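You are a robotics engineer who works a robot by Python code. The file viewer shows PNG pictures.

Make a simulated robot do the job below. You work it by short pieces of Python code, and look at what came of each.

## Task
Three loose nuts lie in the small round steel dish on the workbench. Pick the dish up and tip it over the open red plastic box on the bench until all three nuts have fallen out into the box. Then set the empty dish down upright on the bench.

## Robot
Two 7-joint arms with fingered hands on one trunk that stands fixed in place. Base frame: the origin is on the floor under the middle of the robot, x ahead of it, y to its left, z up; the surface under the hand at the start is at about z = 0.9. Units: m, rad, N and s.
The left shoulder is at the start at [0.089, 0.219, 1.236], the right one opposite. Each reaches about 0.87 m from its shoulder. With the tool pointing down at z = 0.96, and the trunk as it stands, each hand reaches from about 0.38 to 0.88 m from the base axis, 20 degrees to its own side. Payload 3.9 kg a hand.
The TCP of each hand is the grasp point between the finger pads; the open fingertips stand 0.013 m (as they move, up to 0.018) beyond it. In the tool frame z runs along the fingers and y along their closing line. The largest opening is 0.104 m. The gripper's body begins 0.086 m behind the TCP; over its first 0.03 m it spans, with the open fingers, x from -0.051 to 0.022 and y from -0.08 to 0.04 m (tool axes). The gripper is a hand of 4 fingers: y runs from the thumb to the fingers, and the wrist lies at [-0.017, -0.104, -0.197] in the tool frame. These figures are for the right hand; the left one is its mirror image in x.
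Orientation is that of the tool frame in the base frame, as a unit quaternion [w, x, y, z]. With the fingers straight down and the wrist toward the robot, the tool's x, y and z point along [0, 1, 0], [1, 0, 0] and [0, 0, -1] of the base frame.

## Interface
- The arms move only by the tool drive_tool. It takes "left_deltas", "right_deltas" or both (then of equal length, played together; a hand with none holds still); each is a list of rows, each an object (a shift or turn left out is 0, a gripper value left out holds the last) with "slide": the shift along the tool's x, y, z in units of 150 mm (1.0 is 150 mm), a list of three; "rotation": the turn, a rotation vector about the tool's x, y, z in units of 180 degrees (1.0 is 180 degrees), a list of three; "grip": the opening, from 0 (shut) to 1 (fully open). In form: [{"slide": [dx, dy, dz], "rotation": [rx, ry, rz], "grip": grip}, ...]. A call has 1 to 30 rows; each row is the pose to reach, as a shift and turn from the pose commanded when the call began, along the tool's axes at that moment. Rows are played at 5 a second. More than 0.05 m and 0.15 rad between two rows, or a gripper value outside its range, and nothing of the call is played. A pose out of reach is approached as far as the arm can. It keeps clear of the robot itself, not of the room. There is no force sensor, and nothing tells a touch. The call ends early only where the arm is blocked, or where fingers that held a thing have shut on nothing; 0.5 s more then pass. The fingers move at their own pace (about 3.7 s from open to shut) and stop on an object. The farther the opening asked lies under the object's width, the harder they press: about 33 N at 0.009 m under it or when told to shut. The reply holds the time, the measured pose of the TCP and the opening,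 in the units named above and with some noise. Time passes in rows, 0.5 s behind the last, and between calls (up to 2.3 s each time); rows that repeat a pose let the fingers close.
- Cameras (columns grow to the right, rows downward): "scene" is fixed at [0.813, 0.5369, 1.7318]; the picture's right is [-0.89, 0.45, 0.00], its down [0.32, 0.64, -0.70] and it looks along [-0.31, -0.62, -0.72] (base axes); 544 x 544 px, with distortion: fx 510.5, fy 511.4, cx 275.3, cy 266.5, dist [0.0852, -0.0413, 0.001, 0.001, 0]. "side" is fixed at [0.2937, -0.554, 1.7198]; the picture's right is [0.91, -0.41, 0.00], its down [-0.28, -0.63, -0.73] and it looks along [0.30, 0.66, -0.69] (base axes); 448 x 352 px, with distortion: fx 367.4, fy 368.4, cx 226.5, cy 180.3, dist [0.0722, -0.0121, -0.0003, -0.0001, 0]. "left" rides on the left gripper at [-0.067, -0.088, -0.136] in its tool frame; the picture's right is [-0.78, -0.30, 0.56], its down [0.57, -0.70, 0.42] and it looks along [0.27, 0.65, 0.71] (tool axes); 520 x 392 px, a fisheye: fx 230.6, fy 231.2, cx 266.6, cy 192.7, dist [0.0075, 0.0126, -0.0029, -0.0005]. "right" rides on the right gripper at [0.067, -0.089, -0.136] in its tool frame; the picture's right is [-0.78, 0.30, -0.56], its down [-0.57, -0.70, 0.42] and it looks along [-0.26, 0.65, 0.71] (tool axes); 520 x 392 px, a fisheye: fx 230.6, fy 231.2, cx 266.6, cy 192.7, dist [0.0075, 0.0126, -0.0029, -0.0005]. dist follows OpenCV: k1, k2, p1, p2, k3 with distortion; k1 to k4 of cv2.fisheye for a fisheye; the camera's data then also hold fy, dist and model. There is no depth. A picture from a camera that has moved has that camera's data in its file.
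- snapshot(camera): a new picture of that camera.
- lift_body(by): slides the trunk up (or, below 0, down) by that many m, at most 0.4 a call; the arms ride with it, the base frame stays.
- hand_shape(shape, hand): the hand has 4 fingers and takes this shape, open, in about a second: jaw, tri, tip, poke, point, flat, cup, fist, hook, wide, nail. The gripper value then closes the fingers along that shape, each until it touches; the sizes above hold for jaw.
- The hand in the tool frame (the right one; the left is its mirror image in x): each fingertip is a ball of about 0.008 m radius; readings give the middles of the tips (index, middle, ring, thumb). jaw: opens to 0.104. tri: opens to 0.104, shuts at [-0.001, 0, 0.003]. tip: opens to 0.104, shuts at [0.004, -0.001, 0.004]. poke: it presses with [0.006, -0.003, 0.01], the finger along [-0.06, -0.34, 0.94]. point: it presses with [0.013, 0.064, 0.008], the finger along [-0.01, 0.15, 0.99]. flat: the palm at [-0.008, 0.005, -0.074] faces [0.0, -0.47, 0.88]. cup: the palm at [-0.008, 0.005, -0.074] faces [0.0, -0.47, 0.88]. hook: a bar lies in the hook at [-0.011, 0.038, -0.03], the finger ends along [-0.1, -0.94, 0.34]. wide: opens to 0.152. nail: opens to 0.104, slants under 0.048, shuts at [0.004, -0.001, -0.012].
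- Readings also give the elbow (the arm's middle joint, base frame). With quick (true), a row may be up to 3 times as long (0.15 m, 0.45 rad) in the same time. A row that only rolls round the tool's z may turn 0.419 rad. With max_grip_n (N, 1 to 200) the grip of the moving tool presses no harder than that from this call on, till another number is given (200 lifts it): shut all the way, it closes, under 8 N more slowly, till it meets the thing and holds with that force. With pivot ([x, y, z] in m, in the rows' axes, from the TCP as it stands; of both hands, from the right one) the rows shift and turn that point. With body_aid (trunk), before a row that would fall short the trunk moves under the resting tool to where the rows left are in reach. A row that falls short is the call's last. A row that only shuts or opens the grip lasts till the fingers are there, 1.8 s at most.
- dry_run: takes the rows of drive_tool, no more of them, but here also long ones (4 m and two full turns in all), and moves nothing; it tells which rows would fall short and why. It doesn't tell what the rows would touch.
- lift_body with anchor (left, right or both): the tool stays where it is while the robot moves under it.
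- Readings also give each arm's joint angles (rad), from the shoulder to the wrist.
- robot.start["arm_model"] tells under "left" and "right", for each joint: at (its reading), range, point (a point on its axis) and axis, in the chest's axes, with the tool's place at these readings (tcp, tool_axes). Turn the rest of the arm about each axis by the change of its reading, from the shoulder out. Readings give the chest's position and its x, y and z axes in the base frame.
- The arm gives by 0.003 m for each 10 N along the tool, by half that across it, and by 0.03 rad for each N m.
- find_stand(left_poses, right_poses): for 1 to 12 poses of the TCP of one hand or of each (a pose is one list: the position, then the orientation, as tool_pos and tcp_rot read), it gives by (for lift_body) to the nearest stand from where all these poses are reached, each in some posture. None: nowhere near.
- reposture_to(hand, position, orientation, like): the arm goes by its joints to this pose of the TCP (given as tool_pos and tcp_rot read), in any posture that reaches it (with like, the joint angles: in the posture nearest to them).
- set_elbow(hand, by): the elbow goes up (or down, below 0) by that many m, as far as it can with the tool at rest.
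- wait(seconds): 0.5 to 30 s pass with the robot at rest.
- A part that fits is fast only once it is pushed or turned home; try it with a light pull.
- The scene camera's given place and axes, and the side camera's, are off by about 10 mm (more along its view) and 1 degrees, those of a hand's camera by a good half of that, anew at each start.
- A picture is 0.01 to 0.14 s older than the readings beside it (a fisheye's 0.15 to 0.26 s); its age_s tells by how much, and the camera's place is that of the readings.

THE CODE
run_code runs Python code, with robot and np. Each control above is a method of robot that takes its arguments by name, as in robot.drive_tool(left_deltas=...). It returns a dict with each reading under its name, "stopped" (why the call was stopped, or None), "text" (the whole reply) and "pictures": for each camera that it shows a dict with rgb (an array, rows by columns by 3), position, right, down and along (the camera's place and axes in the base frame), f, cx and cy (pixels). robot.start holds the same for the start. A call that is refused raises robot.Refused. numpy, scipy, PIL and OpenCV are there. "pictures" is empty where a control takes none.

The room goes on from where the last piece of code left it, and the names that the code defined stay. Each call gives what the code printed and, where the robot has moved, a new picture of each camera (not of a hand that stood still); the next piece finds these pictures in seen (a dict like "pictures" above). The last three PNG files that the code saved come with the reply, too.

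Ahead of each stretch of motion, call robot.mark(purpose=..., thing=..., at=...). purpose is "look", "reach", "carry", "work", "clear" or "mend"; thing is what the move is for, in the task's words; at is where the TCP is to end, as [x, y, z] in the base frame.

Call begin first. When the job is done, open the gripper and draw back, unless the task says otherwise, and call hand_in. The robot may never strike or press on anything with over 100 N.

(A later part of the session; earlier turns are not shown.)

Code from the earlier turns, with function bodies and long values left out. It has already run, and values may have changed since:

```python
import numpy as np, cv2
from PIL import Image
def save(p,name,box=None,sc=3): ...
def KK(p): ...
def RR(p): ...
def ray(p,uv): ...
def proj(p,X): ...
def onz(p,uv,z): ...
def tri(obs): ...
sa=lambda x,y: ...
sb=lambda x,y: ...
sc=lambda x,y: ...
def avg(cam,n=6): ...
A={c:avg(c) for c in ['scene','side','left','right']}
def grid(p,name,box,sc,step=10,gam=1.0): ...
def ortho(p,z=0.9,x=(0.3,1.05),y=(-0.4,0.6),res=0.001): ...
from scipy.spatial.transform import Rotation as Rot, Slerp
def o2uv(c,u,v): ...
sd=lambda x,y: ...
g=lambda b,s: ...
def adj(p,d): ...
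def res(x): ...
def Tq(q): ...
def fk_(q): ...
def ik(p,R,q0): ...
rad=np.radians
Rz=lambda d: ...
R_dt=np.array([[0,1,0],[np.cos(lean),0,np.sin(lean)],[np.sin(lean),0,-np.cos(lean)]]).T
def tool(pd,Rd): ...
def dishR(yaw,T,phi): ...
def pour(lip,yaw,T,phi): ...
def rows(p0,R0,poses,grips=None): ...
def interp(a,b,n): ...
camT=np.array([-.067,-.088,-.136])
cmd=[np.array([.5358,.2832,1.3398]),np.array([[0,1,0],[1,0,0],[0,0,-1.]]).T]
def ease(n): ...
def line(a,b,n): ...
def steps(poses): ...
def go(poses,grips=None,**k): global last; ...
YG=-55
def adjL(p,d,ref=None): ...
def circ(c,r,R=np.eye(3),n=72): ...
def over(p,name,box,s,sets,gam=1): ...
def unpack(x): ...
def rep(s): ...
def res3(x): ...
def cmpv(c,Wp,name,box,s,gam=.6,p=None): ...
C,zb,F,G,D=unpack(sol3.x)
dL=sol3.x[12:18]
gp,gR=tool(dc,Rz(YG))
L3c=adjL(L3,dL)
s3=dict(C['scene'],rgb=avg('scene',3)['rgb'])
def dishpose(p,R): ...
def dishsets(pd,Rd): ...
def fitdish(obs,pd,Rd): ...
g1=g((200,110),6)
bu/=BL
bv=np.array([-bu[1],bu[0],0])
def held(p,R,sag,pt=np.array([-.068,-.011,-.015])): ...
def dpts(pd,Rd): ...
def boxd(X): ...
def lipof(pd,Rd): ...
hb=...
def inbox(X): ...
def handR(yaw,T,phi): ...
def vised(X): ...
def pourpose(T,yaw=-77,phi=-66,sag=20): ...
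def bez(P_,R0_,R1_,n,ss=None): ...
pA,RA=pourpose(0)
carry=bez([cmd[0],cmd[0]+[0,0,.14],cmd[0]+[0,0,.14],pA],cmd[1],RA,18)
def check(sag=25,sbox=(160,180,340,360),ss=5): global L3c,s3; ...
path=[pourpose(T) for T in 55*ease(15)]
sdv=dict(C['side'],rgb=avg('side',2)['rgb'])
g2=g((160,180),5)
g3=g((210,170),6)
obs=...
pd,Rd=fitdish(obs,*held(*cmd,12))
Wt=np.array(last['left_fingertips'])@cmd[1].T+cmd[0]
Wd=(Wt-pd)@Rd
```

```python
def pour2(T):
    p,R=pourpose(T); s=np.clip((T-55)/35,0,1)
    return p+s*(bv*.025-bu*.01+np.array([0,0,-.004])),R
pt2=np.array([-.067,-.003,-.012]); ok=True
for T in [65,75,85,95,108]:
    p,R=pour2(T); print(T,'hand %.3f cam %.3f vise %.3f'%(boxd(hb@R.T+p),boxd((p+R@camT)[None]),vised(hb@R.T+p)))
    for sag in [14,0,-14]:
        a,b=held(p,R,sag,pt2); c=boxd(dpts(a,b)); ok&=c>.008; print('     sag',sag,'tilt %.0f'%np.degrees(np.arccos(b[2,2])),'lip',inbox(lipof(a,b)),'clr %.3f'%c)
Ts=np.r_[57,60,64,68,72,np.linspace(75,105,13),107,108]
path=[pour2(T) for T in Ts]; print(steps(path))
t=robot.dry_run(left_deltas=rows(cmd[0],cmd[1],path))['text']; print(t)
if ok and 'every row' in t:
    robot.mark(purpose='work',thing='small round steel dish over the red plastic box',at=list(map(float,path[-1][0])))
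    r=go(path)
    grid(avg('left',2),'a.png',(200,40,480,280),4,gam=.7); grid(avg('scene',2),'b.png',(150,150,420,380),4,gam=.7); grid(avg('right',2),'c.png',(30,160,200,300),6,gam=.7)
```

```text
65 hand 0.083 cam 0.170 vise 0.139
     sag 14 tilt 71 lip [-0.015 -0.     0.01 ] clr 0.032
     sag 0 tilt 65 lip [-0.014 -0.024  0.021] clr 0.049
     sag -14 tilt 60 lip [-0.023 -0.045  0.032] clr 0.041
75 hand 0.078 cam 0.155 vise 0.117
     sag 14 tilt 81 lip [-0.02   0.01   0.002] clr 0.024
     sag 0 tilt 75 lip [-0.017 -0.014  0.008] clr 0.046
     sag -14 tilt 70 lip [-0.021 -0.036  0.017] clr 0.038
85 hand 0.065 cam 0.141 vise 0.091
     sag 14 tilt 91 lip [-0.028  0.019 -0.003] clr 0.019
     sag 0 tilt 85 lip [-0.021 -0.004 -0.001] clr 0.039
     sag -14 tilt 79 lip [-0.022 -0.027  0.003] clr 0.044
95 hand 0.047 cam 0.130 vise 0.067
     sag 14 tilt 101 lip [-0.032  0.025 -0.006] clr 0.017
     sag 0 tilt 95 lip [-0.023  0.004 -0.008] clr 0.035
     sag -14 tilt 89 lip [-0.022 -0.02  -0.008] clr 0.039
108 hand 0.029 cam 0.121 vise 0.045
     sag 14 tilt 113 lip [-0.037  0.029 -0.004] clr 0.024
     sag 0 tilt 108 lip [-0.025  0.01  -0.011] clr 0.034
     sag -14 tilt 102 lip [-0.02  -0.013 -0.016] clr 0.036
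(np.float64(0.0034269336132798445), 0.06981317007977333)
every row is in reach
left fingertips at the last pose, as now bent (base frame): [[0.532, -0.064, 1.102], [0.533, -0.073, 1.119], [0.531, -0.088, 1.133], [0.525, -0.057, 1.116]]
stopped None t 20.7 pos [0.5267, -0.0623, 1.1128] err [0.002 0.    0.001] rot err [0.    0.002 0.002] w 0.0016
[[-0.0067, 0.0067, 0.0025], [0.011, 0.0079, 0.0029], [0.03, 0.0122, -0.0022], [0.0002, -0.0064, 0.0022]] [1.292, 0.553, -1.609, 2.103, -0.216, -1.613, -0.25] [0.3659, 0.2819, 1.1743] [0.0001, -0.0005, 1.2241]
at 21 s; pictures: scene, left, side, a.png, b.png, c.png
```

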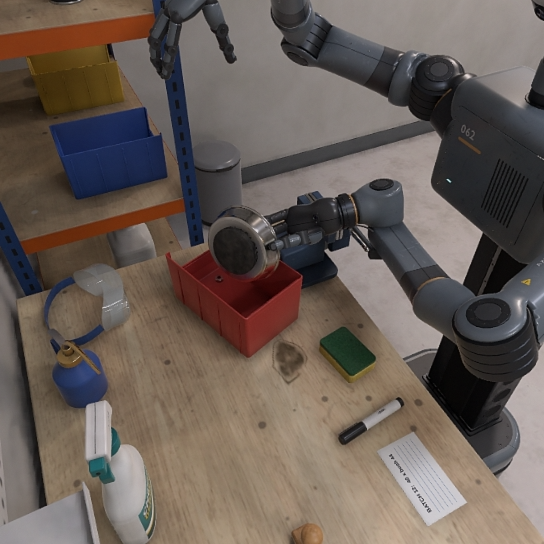

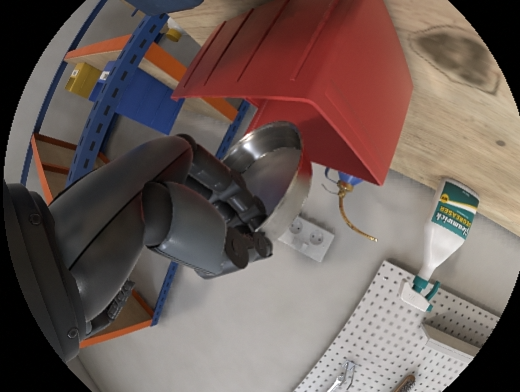

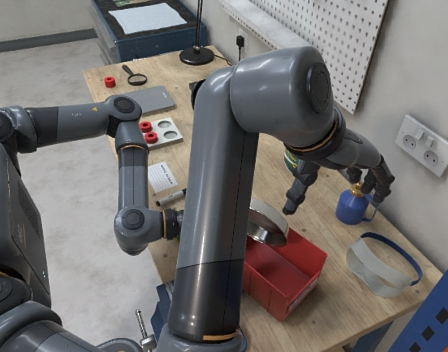

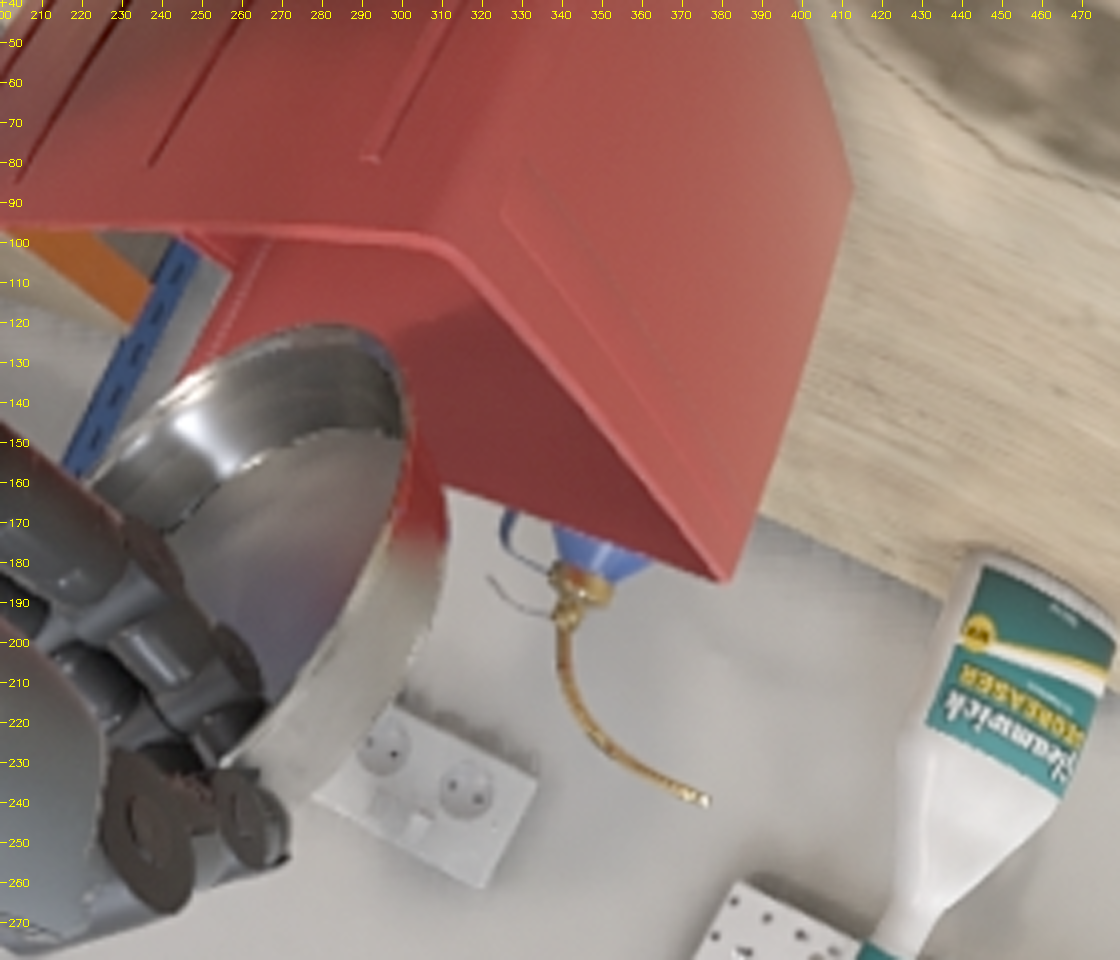

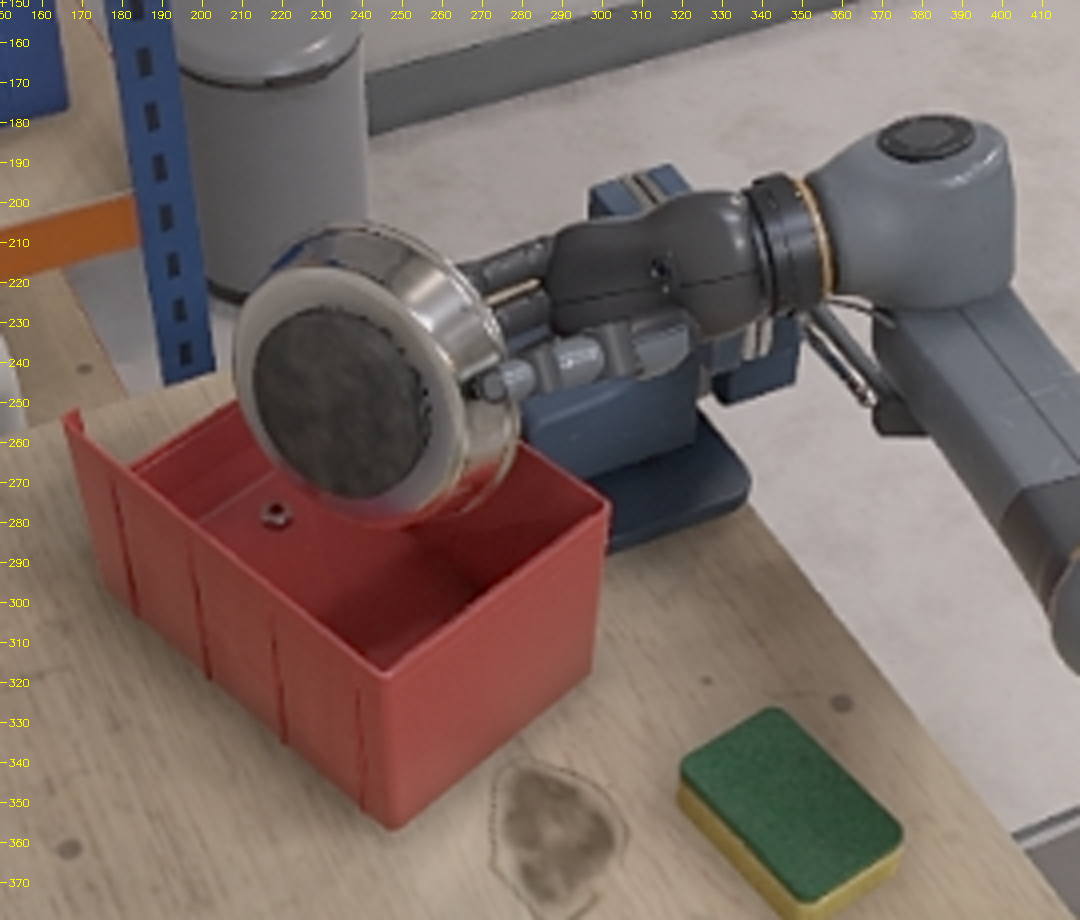

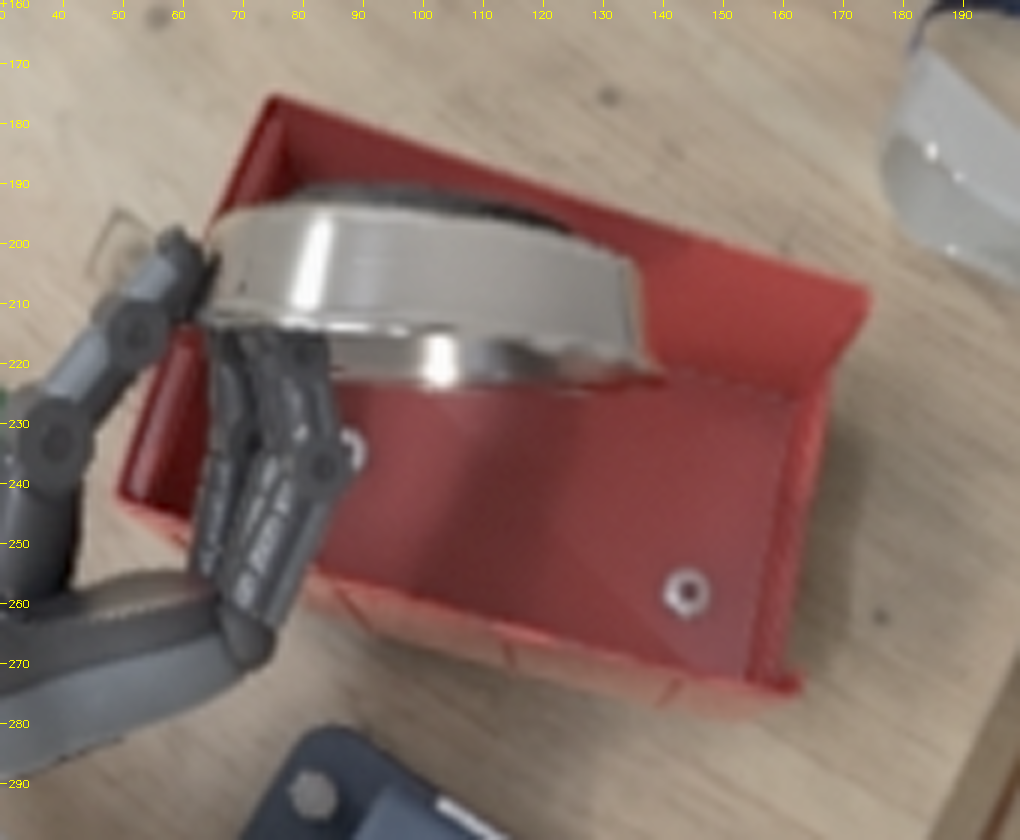

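```python
nA=onz(C['scene'],g((150,150),4)(277,514),.913)[0]; nB,nC=onz(C['right'],[g((30,160),6)(688,592),g((30,160),6)(345,450)],.913)
print(inbox(nA),inbox(nB),inbox(nC))
distinct=min(np.linalg.norm(nA-nB),np.linalg.norm(nA-nC))>.03
av=Rz(YG)[:,0]
pB=gp+av*.015+[0,0,.075]
n=28; ss=ease(n)
pos=[p for p,_ in bez([cmd[0],cmd[0]+[0,.01,.05],np.array([.57,.03,1.16]),pB+[0,0,.17],pB+[0,0,.13],pB],cmd[1],gR,n)]
sl=Slerp([0,1],Rot.from_matrix([cmd[1],gR])); sr=np.r_[ease(24),np.ones(4)]
back=[(p,sl(s).as_matrix()) for p,s in zip(pos,sr)]
cl=[min(boxd(dpts(*held(p,R,sg))) for sg in np.array([-12,0,10])+25*(R@R_dt.T)[2,2]) for p,R in back]
ch=[min(boxd(hb@R.T+p),boxd((p+R@camT)[None])-.04) for p,R in back]
print(np.array(cl),np.array(ch),steps(back))
t=robot.dry_run(left_deltas=rows(cmd[0],cmd[1],back))['text']; print(t)
if distinct and min(cl)>.012 and min(ch)>.02 and 'every row' in t:
    robot.mark(purpose='carry',thing='empty steel dish',at=list(map(float,gp)))
    r=go(back); check(25,(165,330,315,480),6); grid(avg('right',2),'c.png',(30,100,200,300),5,gam=.7)
```

```text
[ 0.079 -0.023 -0.113] [ 0.08  -0.024 -0.113] [-0.069 -0.008 -0.113]
[0.037 0.038 0.04  0.042 0.044 0.045 0.045 0.045 0.044 0.044 0.044 0.046 0.049 0.054 0.059 0.064 0.069 0.072 0.073 0.072 0.071 0.07  0.07  0.07  0.07  0.07
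 0.07  0.07 ] [0.03  0.034 0.04  0.048 0.058 0.069 0.081 0.09  0.094 0.099 0.105 0.111 0.117 0.123 0.129 0.135 0.14  0.143 0.143 0.141 0.138 0.134 0.131 0.129 0.128 0.126
 0.125 0.124] (np.float64(0.023794178432829067), 0.12475206681625693)
every row is in reach
left fingertips at the last pose, as now bent (base frame): [[0.656, 0.146, 1.005], [0.671, 0.157, 1.004], [0.688, 0.165, 1.011], [0.654, 0.161, 1.001]]
at 21 s; pictures: scene, side
```

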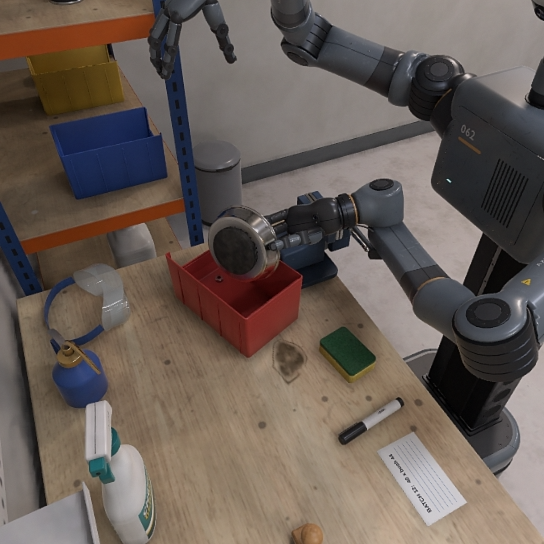

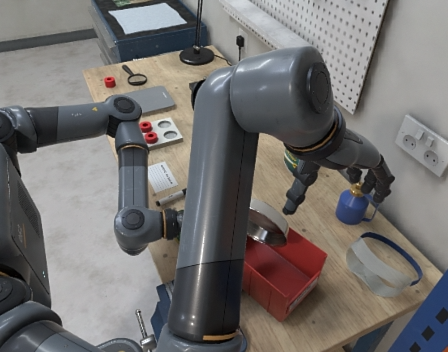

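```python
def diffs():
    for c,nm in [('scene','a'),('right','b'),('side','c')]:
        p=avg(c,4); d=np.abs(p['rgb']-A[c]['rgb']).max(2)
        im=np.hstack([p['rgb'],np.repeat(np.clip(d*5,0,255)[...,None],3,2)]).astype(np.uint8)
        Image.fromarray(cv2.resize(im,None,fx=1.5,fy=1.5,interpolation=cv2.INTER_CUBIC)).save(nm+'.png')
diffs()
```

```text
at 21 s; pictures: a.png, b.png, c.png
```

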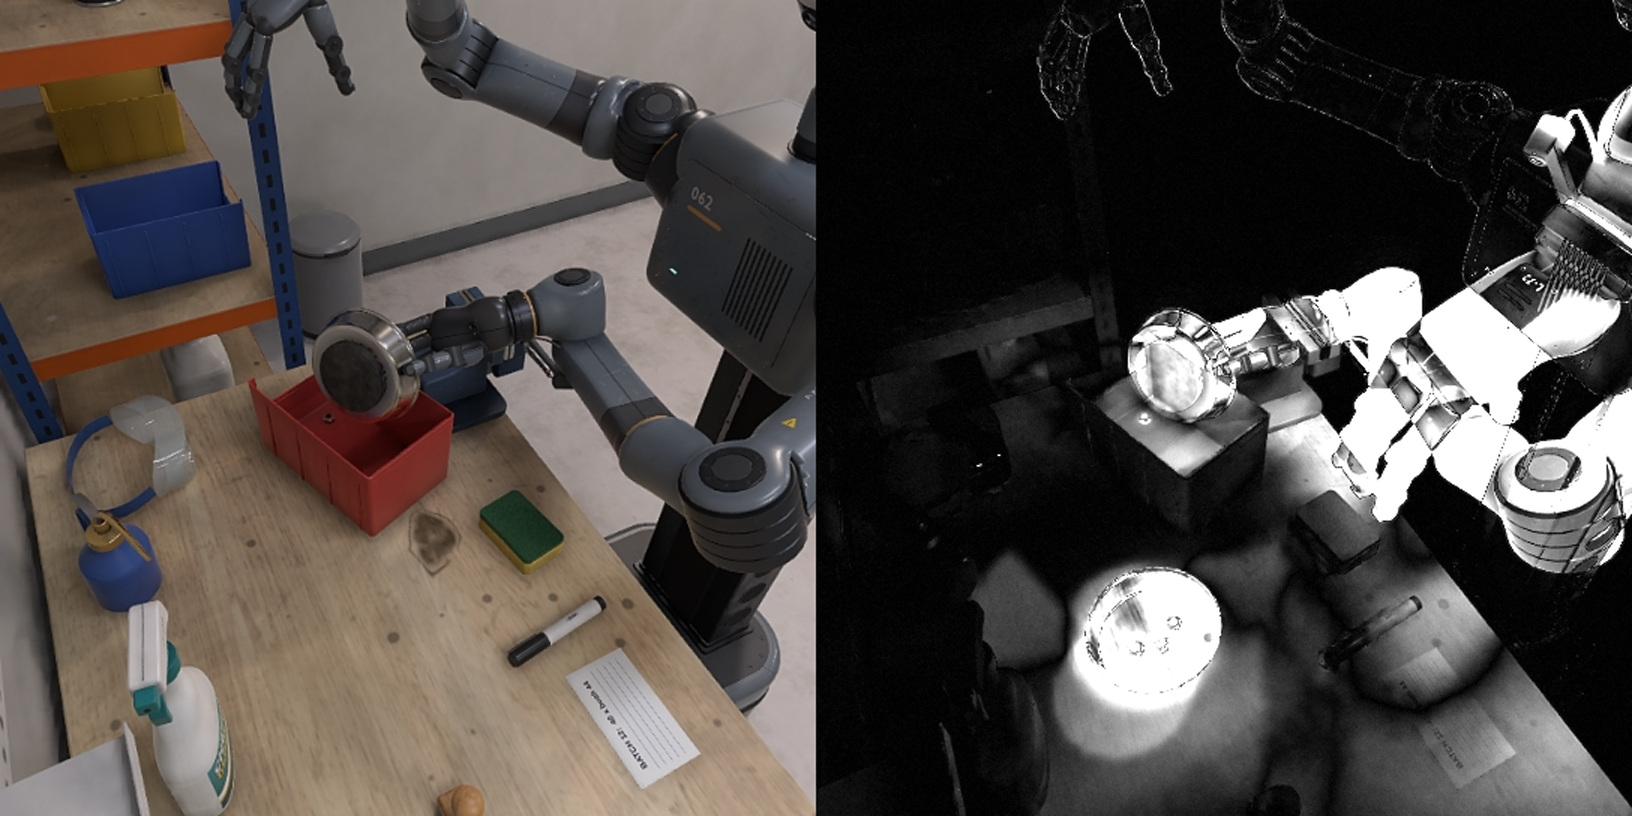

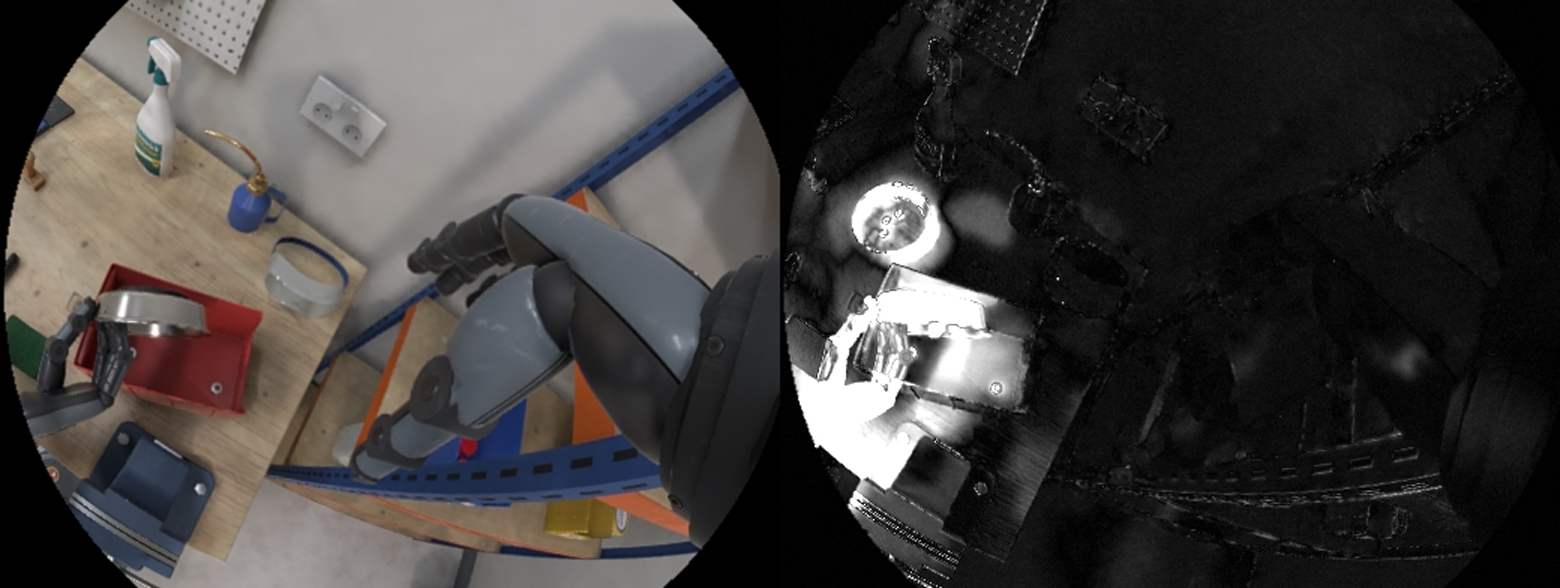

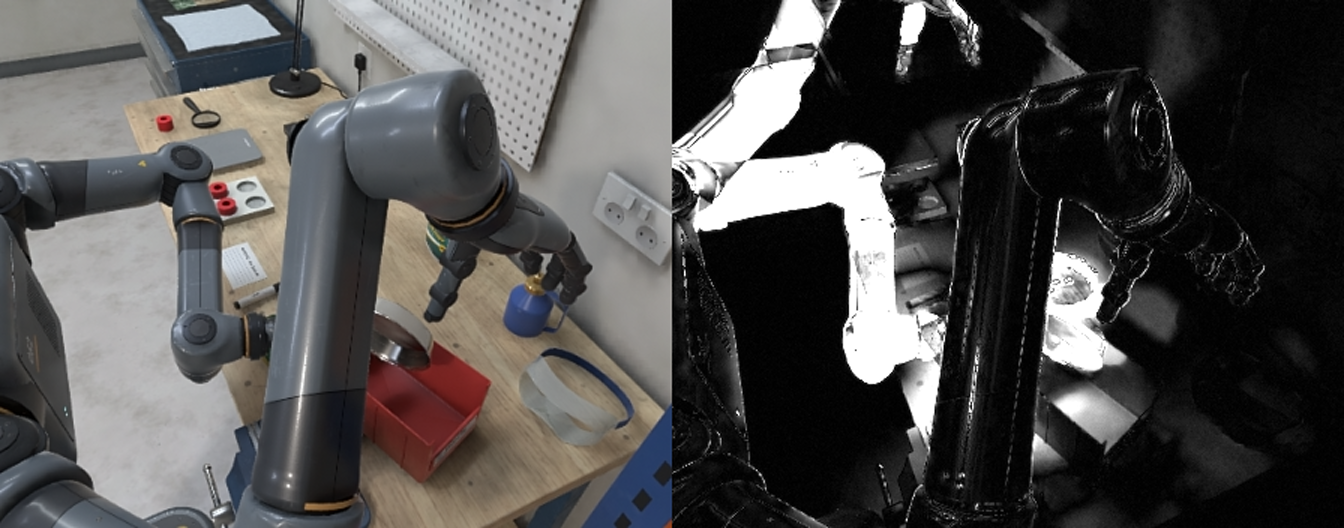

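```python
L3c=adjL(avg('left',4),dL); sdv=dict(C['side'],rgb=avg('side',6)['rgb']); rv=dict(C['right'],rgb=avg('right',4)['rgb'])
g4=g((200,40),4); g5=g((30,160),6)
obs=[(L3c,'rim',[g4(*q) for q in [(85,480),(125,430),(190,380),(260,340),(330,325),(385,350),(408,420),(397,510),(350,610),(290,695),(230,760)]]),(rv,'rim',[g5(*q) for q in [(205,320),(290,325),(380,328),(560,342),(655,372),(440,383),(580,390)]])]
pd,Rd=fitdish(obs,*held(*cmd,-8))
print('tilt',np.degrees(np.arccos(Rd[2,2])),'rel',np.degrees(Rot.from_matrix((cmd[1]@R_dt.T).T@Rd).as_rotvec()),'lip',inbox(lipof(pd,Rd)),'TCP in dish',Rd.T@(cmd[0]-pd))
dn=(lipof(pd,Rd)-pd)/.073; low=[pd+dn*.06-Rd[:,2]*.017,pd+dn*.054-Rd[:,2]*.02,pd+dn*.065-Rd[:,2]*.005]
over(L3c,'a.png',(210,110,330,250),7,[(low,(0,255,255))],gam=.7); over(sdv,'b.png',(235,190,330,300),9,[(low,(0,255,255))],gam=.55); over(rv,'c.png',(45,170,180,280),7,[(low,(0,255,255))],gam=.6)
```

```text
rms 0.5560741241030387
tilt 102.98543518841102 rel [-2.699 -6.123 -0.189] lip [-0.025 -0.    -0.013] TCP in dish [-0.064 -0.002 -0.009]
at 21 s; pictures: a.png, b.png, c.png
```

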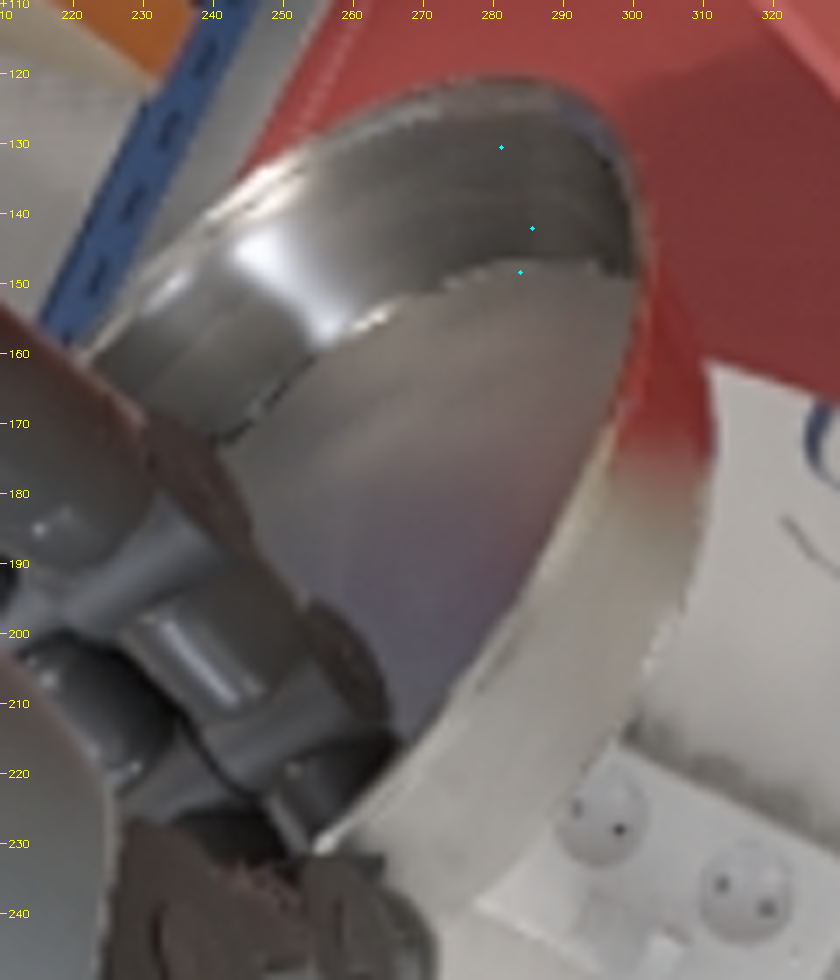

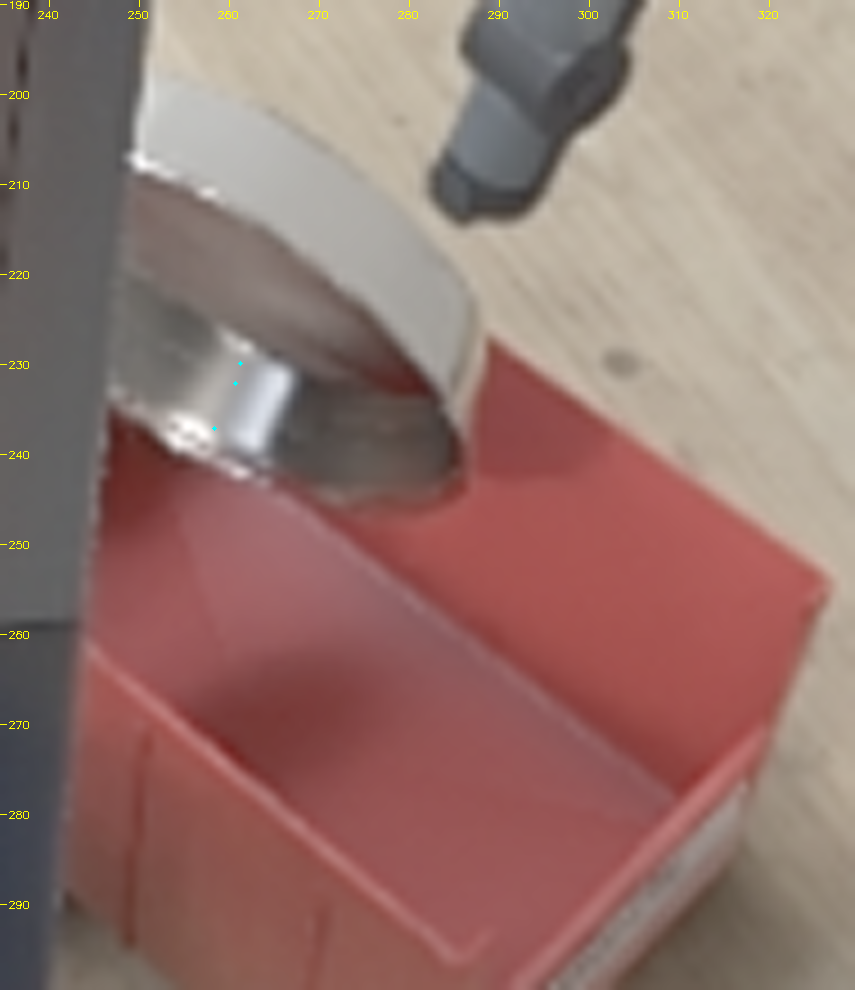

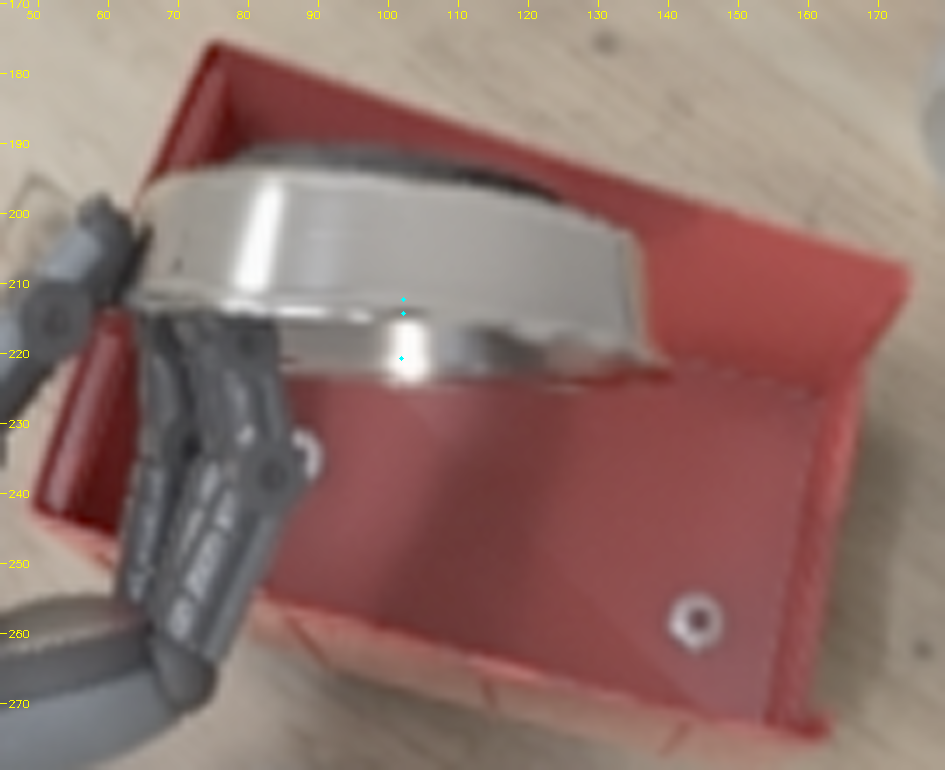

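```python
robot.mark(purpose='carry',thing='empty steel dish',at=list(map(float,gp)))
r=go(back); check(25,(165,330,315,480),6); grid(avg('right',3),'c.png',(30,100,200,300),5,gam=.7)
```

```text
stopped None t 26.9 pos [0.6588, 0.1563, 1.0049] err [ 0.002 -0.     0.001] rot err [ 0.001 -0.003  0.002] w 0.0013
[[-0.0076, 0.0101, 0.0037], [0.011, 0.0079, 0.0029], [0.0305, 0.0124, -0.0014], [0.0007, -0.0051, 0.0019]] [0.644, 0.883, -0.456, 1.696, 1.452, -0.956, -0.429] [0.253, 0.417, 1.0962] [0.0005, 0.0003, 1.2237]
at 27 s; pictures: scene, left, side, a.png, b.png, c.png
```

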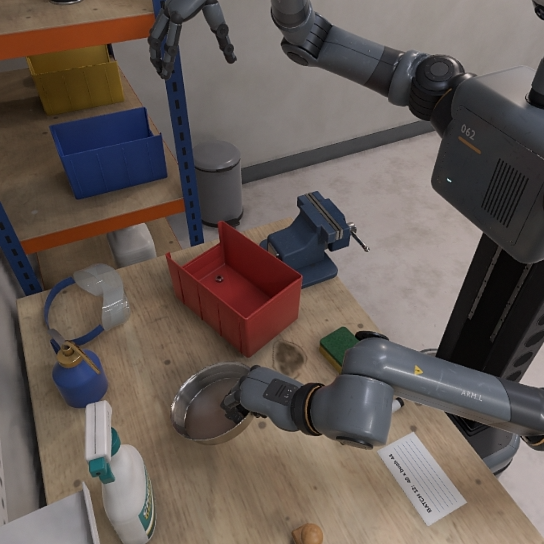

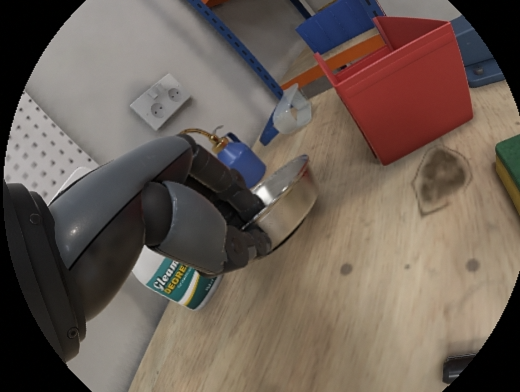

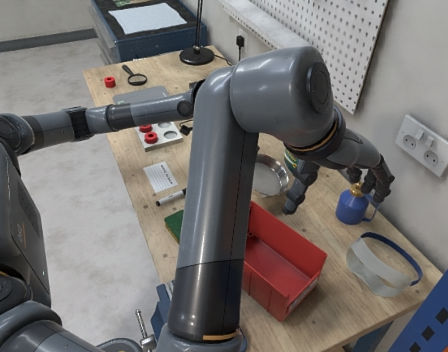

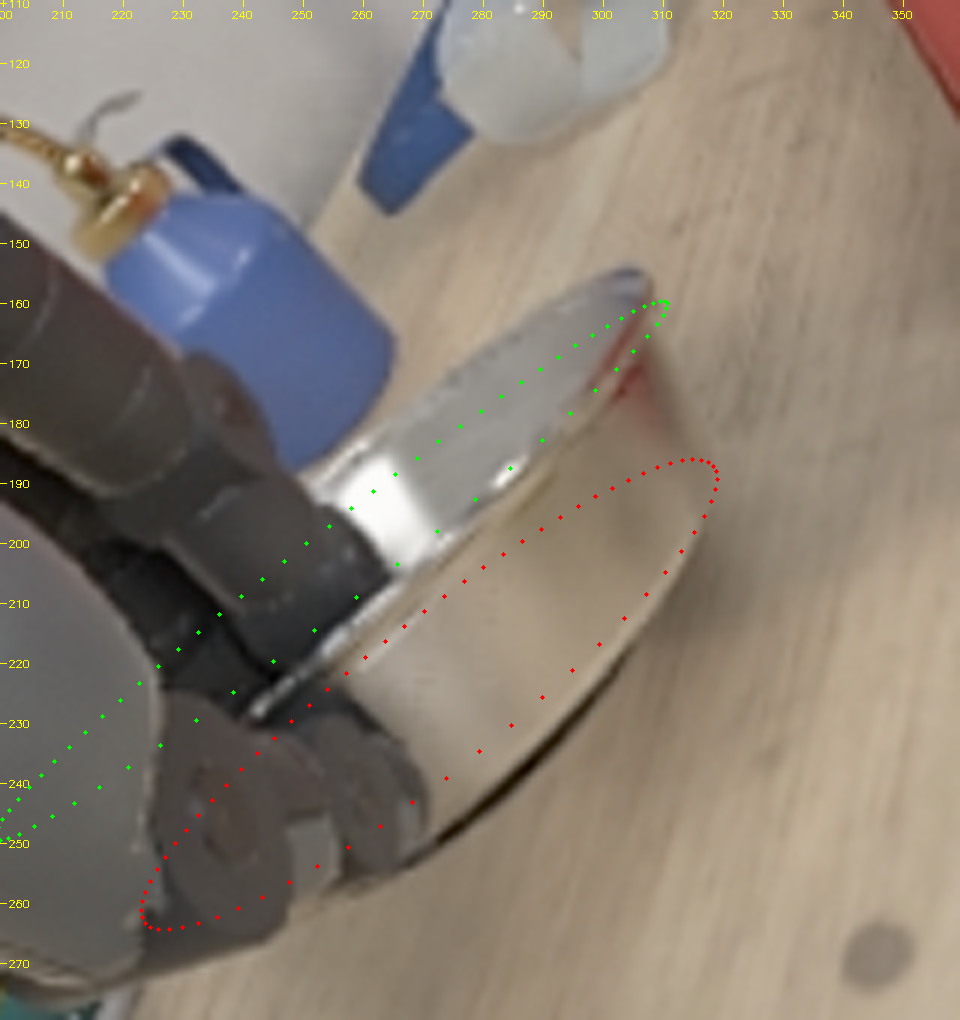

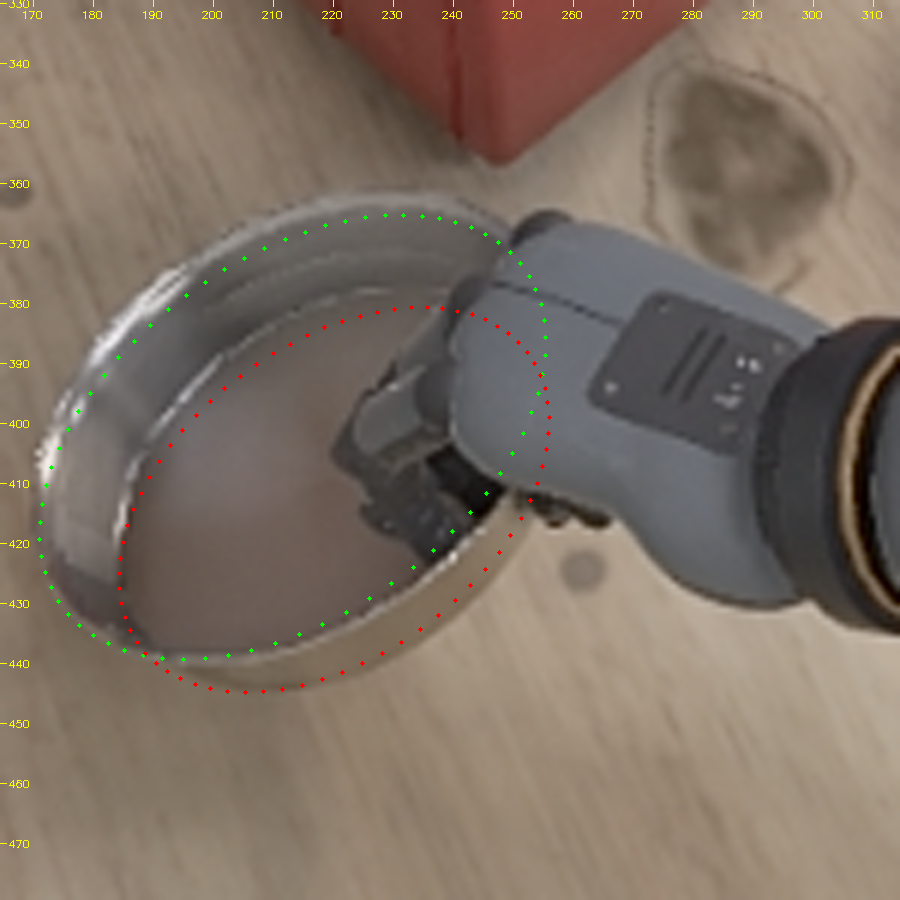

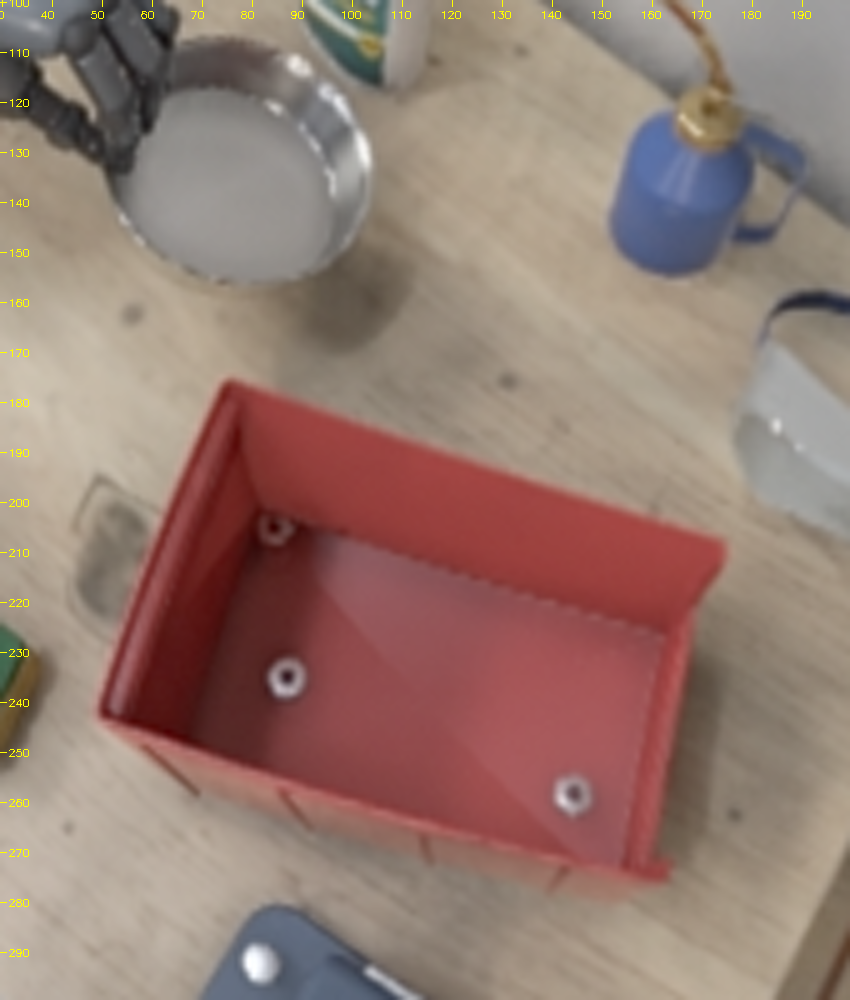

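```python
g2=g((165,330),6)
obs=[(L3c,'rim',[g1(*q) for q in [(315,485),(360,447),(440,380),(530,315),(590,282),(630,270),(650,292),(620,360),(560,435),(507,480),(430,552),(335,637),(258,710)]]),
(s3,'rim',[g2(*q) for q in [(480,215),(390,195),(300,210),(230,243),(170,278),(105,345),(47,455),(47,565),(100,640),(180,662),(280,648),(380,603),(452,557)]]),
(s3,'flo',[g2(*q) for q in [(375,291),(300,312),(220,362),(178,410),(133,475),(120,530)]])]
pd,Rd=fitdish(obs,*held(*cmd,21)); sag=np.degrees(np.arccos(Rd[2,2])); tin=Rd.T@(cmd[0]-pd)
print(sag,np.degrees(Rot.from_matrix(Rz(YG).T@Rd).as_rotvec()),tin)
assert 15<sag<27 and abs(tin[2]+.0135)<.004
edge=gp+av*.111+[0,0,-.026]
def arc(s):
    s=rad(s); return edge-av*(.111*np.cos(s)-.0265*np.sin(s))+np.array([0,0,.111*np.sin(s)+.0265*np.cos(s)])
K=np.array([cmd[0]]+[arc(s) for s in np.linspace(sag,0,8)]); Ls=np.r_[0,np.cumsum(np.linalg.norm(np.diff(K,axis=0),axis=1))]
path=[(np.array([np.interp(s*Ls[-1],Ls,K[:,i]) for i in range(3)]),gR) for s in ease(13)]
robot.mark(purpose='carry',thing='empty steel dish',at=list(map(float,path[-1][0])))
r=go(path); check(0,(165,350,315,480),6)
```

```text
rms 0.5863415642882555
19.92235914876605 [-1.395 19.874  0.258] [-0.067 -0.012 -0.014]
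stopped None t 30.4 pos [0.649, 0.1673, 0.9294] err [ 0.001 -0.001 -0.   ] rot err [-0.001 -0.002  0.002] w 0.0013
[[-0.0082, 0.009, 0.0033], [0.011, 0.0079, 0.0029], [0.0298, 0.011, -0.0015], [0.0004, -0.0062, 0.0015]] [0.538, 0.841, -0.476, 1.642, 1.45, -0.873, -0.562] [0.2345, 0.4137, 1.0729] [0.0006, 0.0001, 1.2237]
at 30 s; pictures: scene, left, side, a.png, b.png
```

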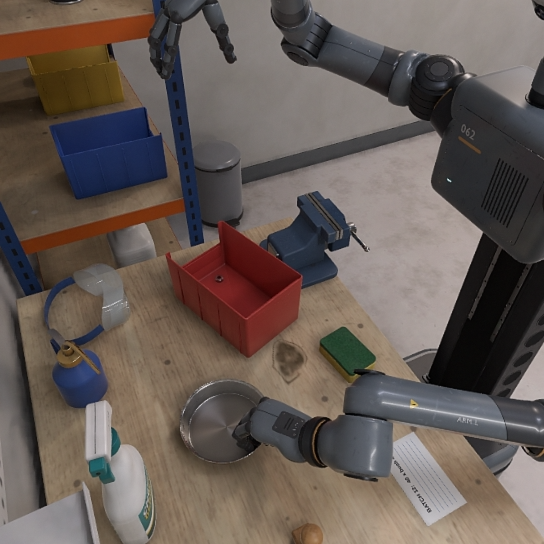

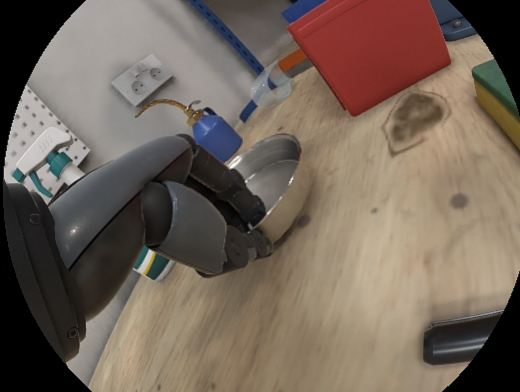

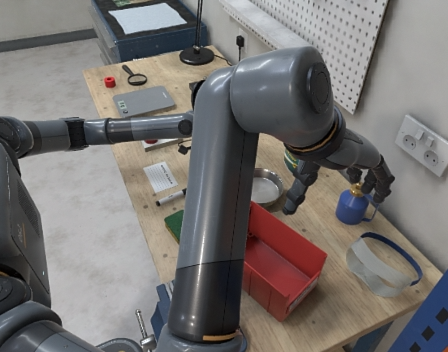

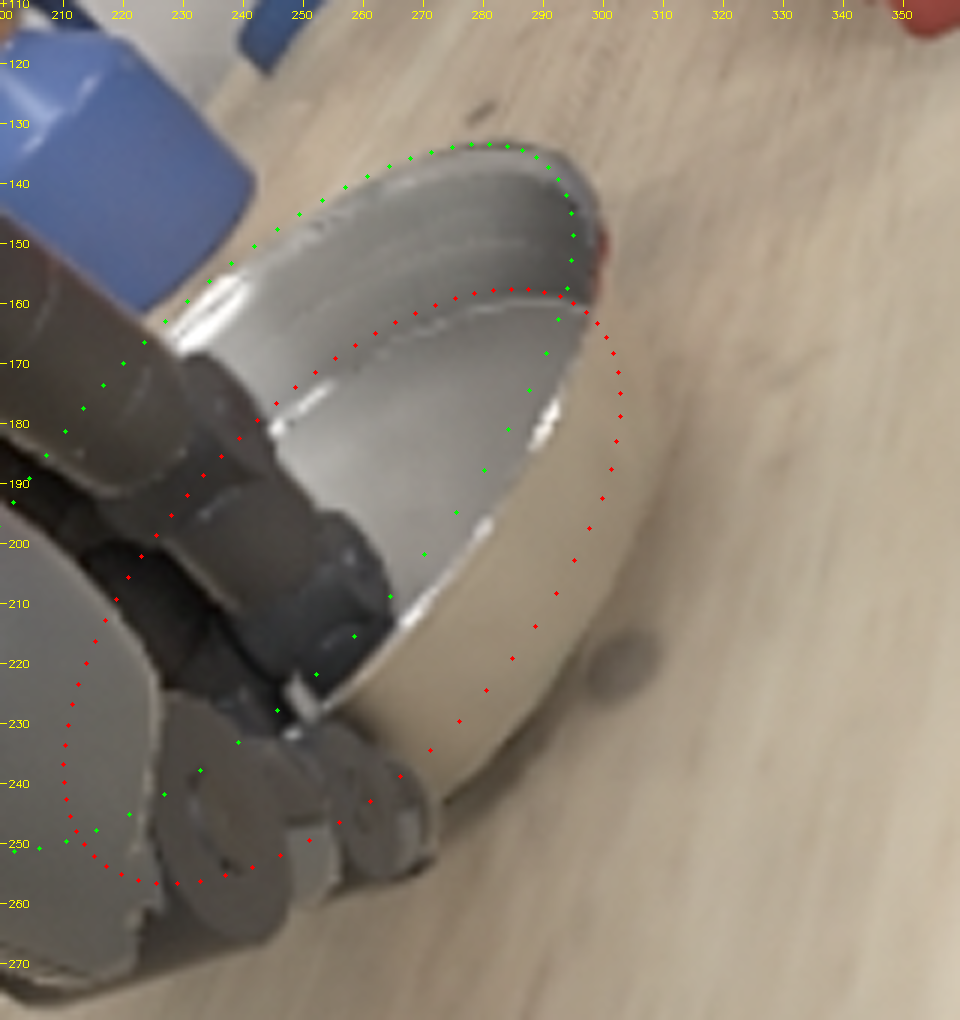

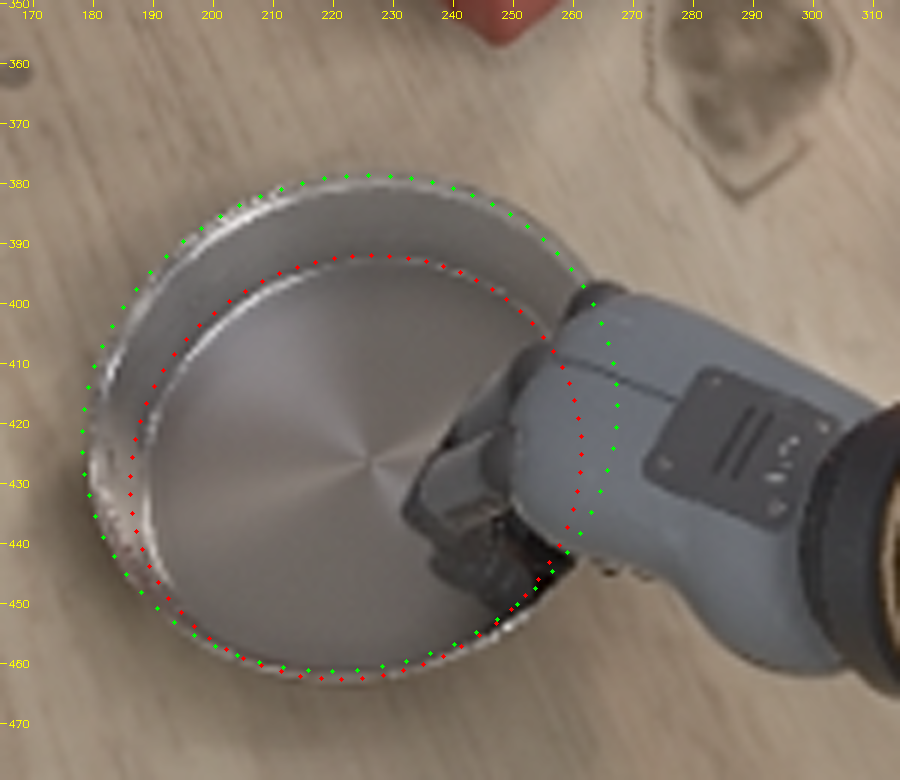

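```python
end=cmd[0]-gR[:,2]*.20+np.array([-.03,.02,0])
robot.mark(purpose='clear',thing='empty steel dish',at=list(map(float,end)))
path=bez([cmd[0],cmd[0]-gR[:,2]*.11,end],gR,gR,13)
gr=[.32 if np.linalg.norm(p-cmd[0])<.045 else 1. for p,_ in path]
r=go([tuple(cmd)]+path,[.32]+gr)
s3=dict(C['scene'],rgb=avg('scene',3)['rgb']); over(s3,'a.png',(140,200,340,480),4,[(circ(D[:3],D[3]),(0,255,0))],gam=.8)
grid(avg('right',3),'b.png',(30,100,200,300),5,gam=.7)
d=np.abs(s3['rgb']-A['scene']['rgb']).max(2); Image.fromarray(np.clip(d*4,0,255).astype(np.uint8)).resize((816,816)).save('c.png')
```

```text
stopped None t 35.2 pos [0.5821, 0.239, 1.1211] err [-0.    -0.     0.001] rot err [ 0.  0. -0.] w 0.0952
[[-0.0118, 0.0566, 0.0029], [0.0117, 0.0597, 0.0043], [0.0347, 0.0603, -0.0001], [-0.0003, -0.0593, 0.0014]] [0.475, 1.19, -0.096, 1.941, 1.74, -1.127, -0.38] [0.192, 0.478, 1.1493] [0.0002, 0.0002, 1.2235]
at 38 s; pictures: scene, left, side, a.png, b.png, c.png
```

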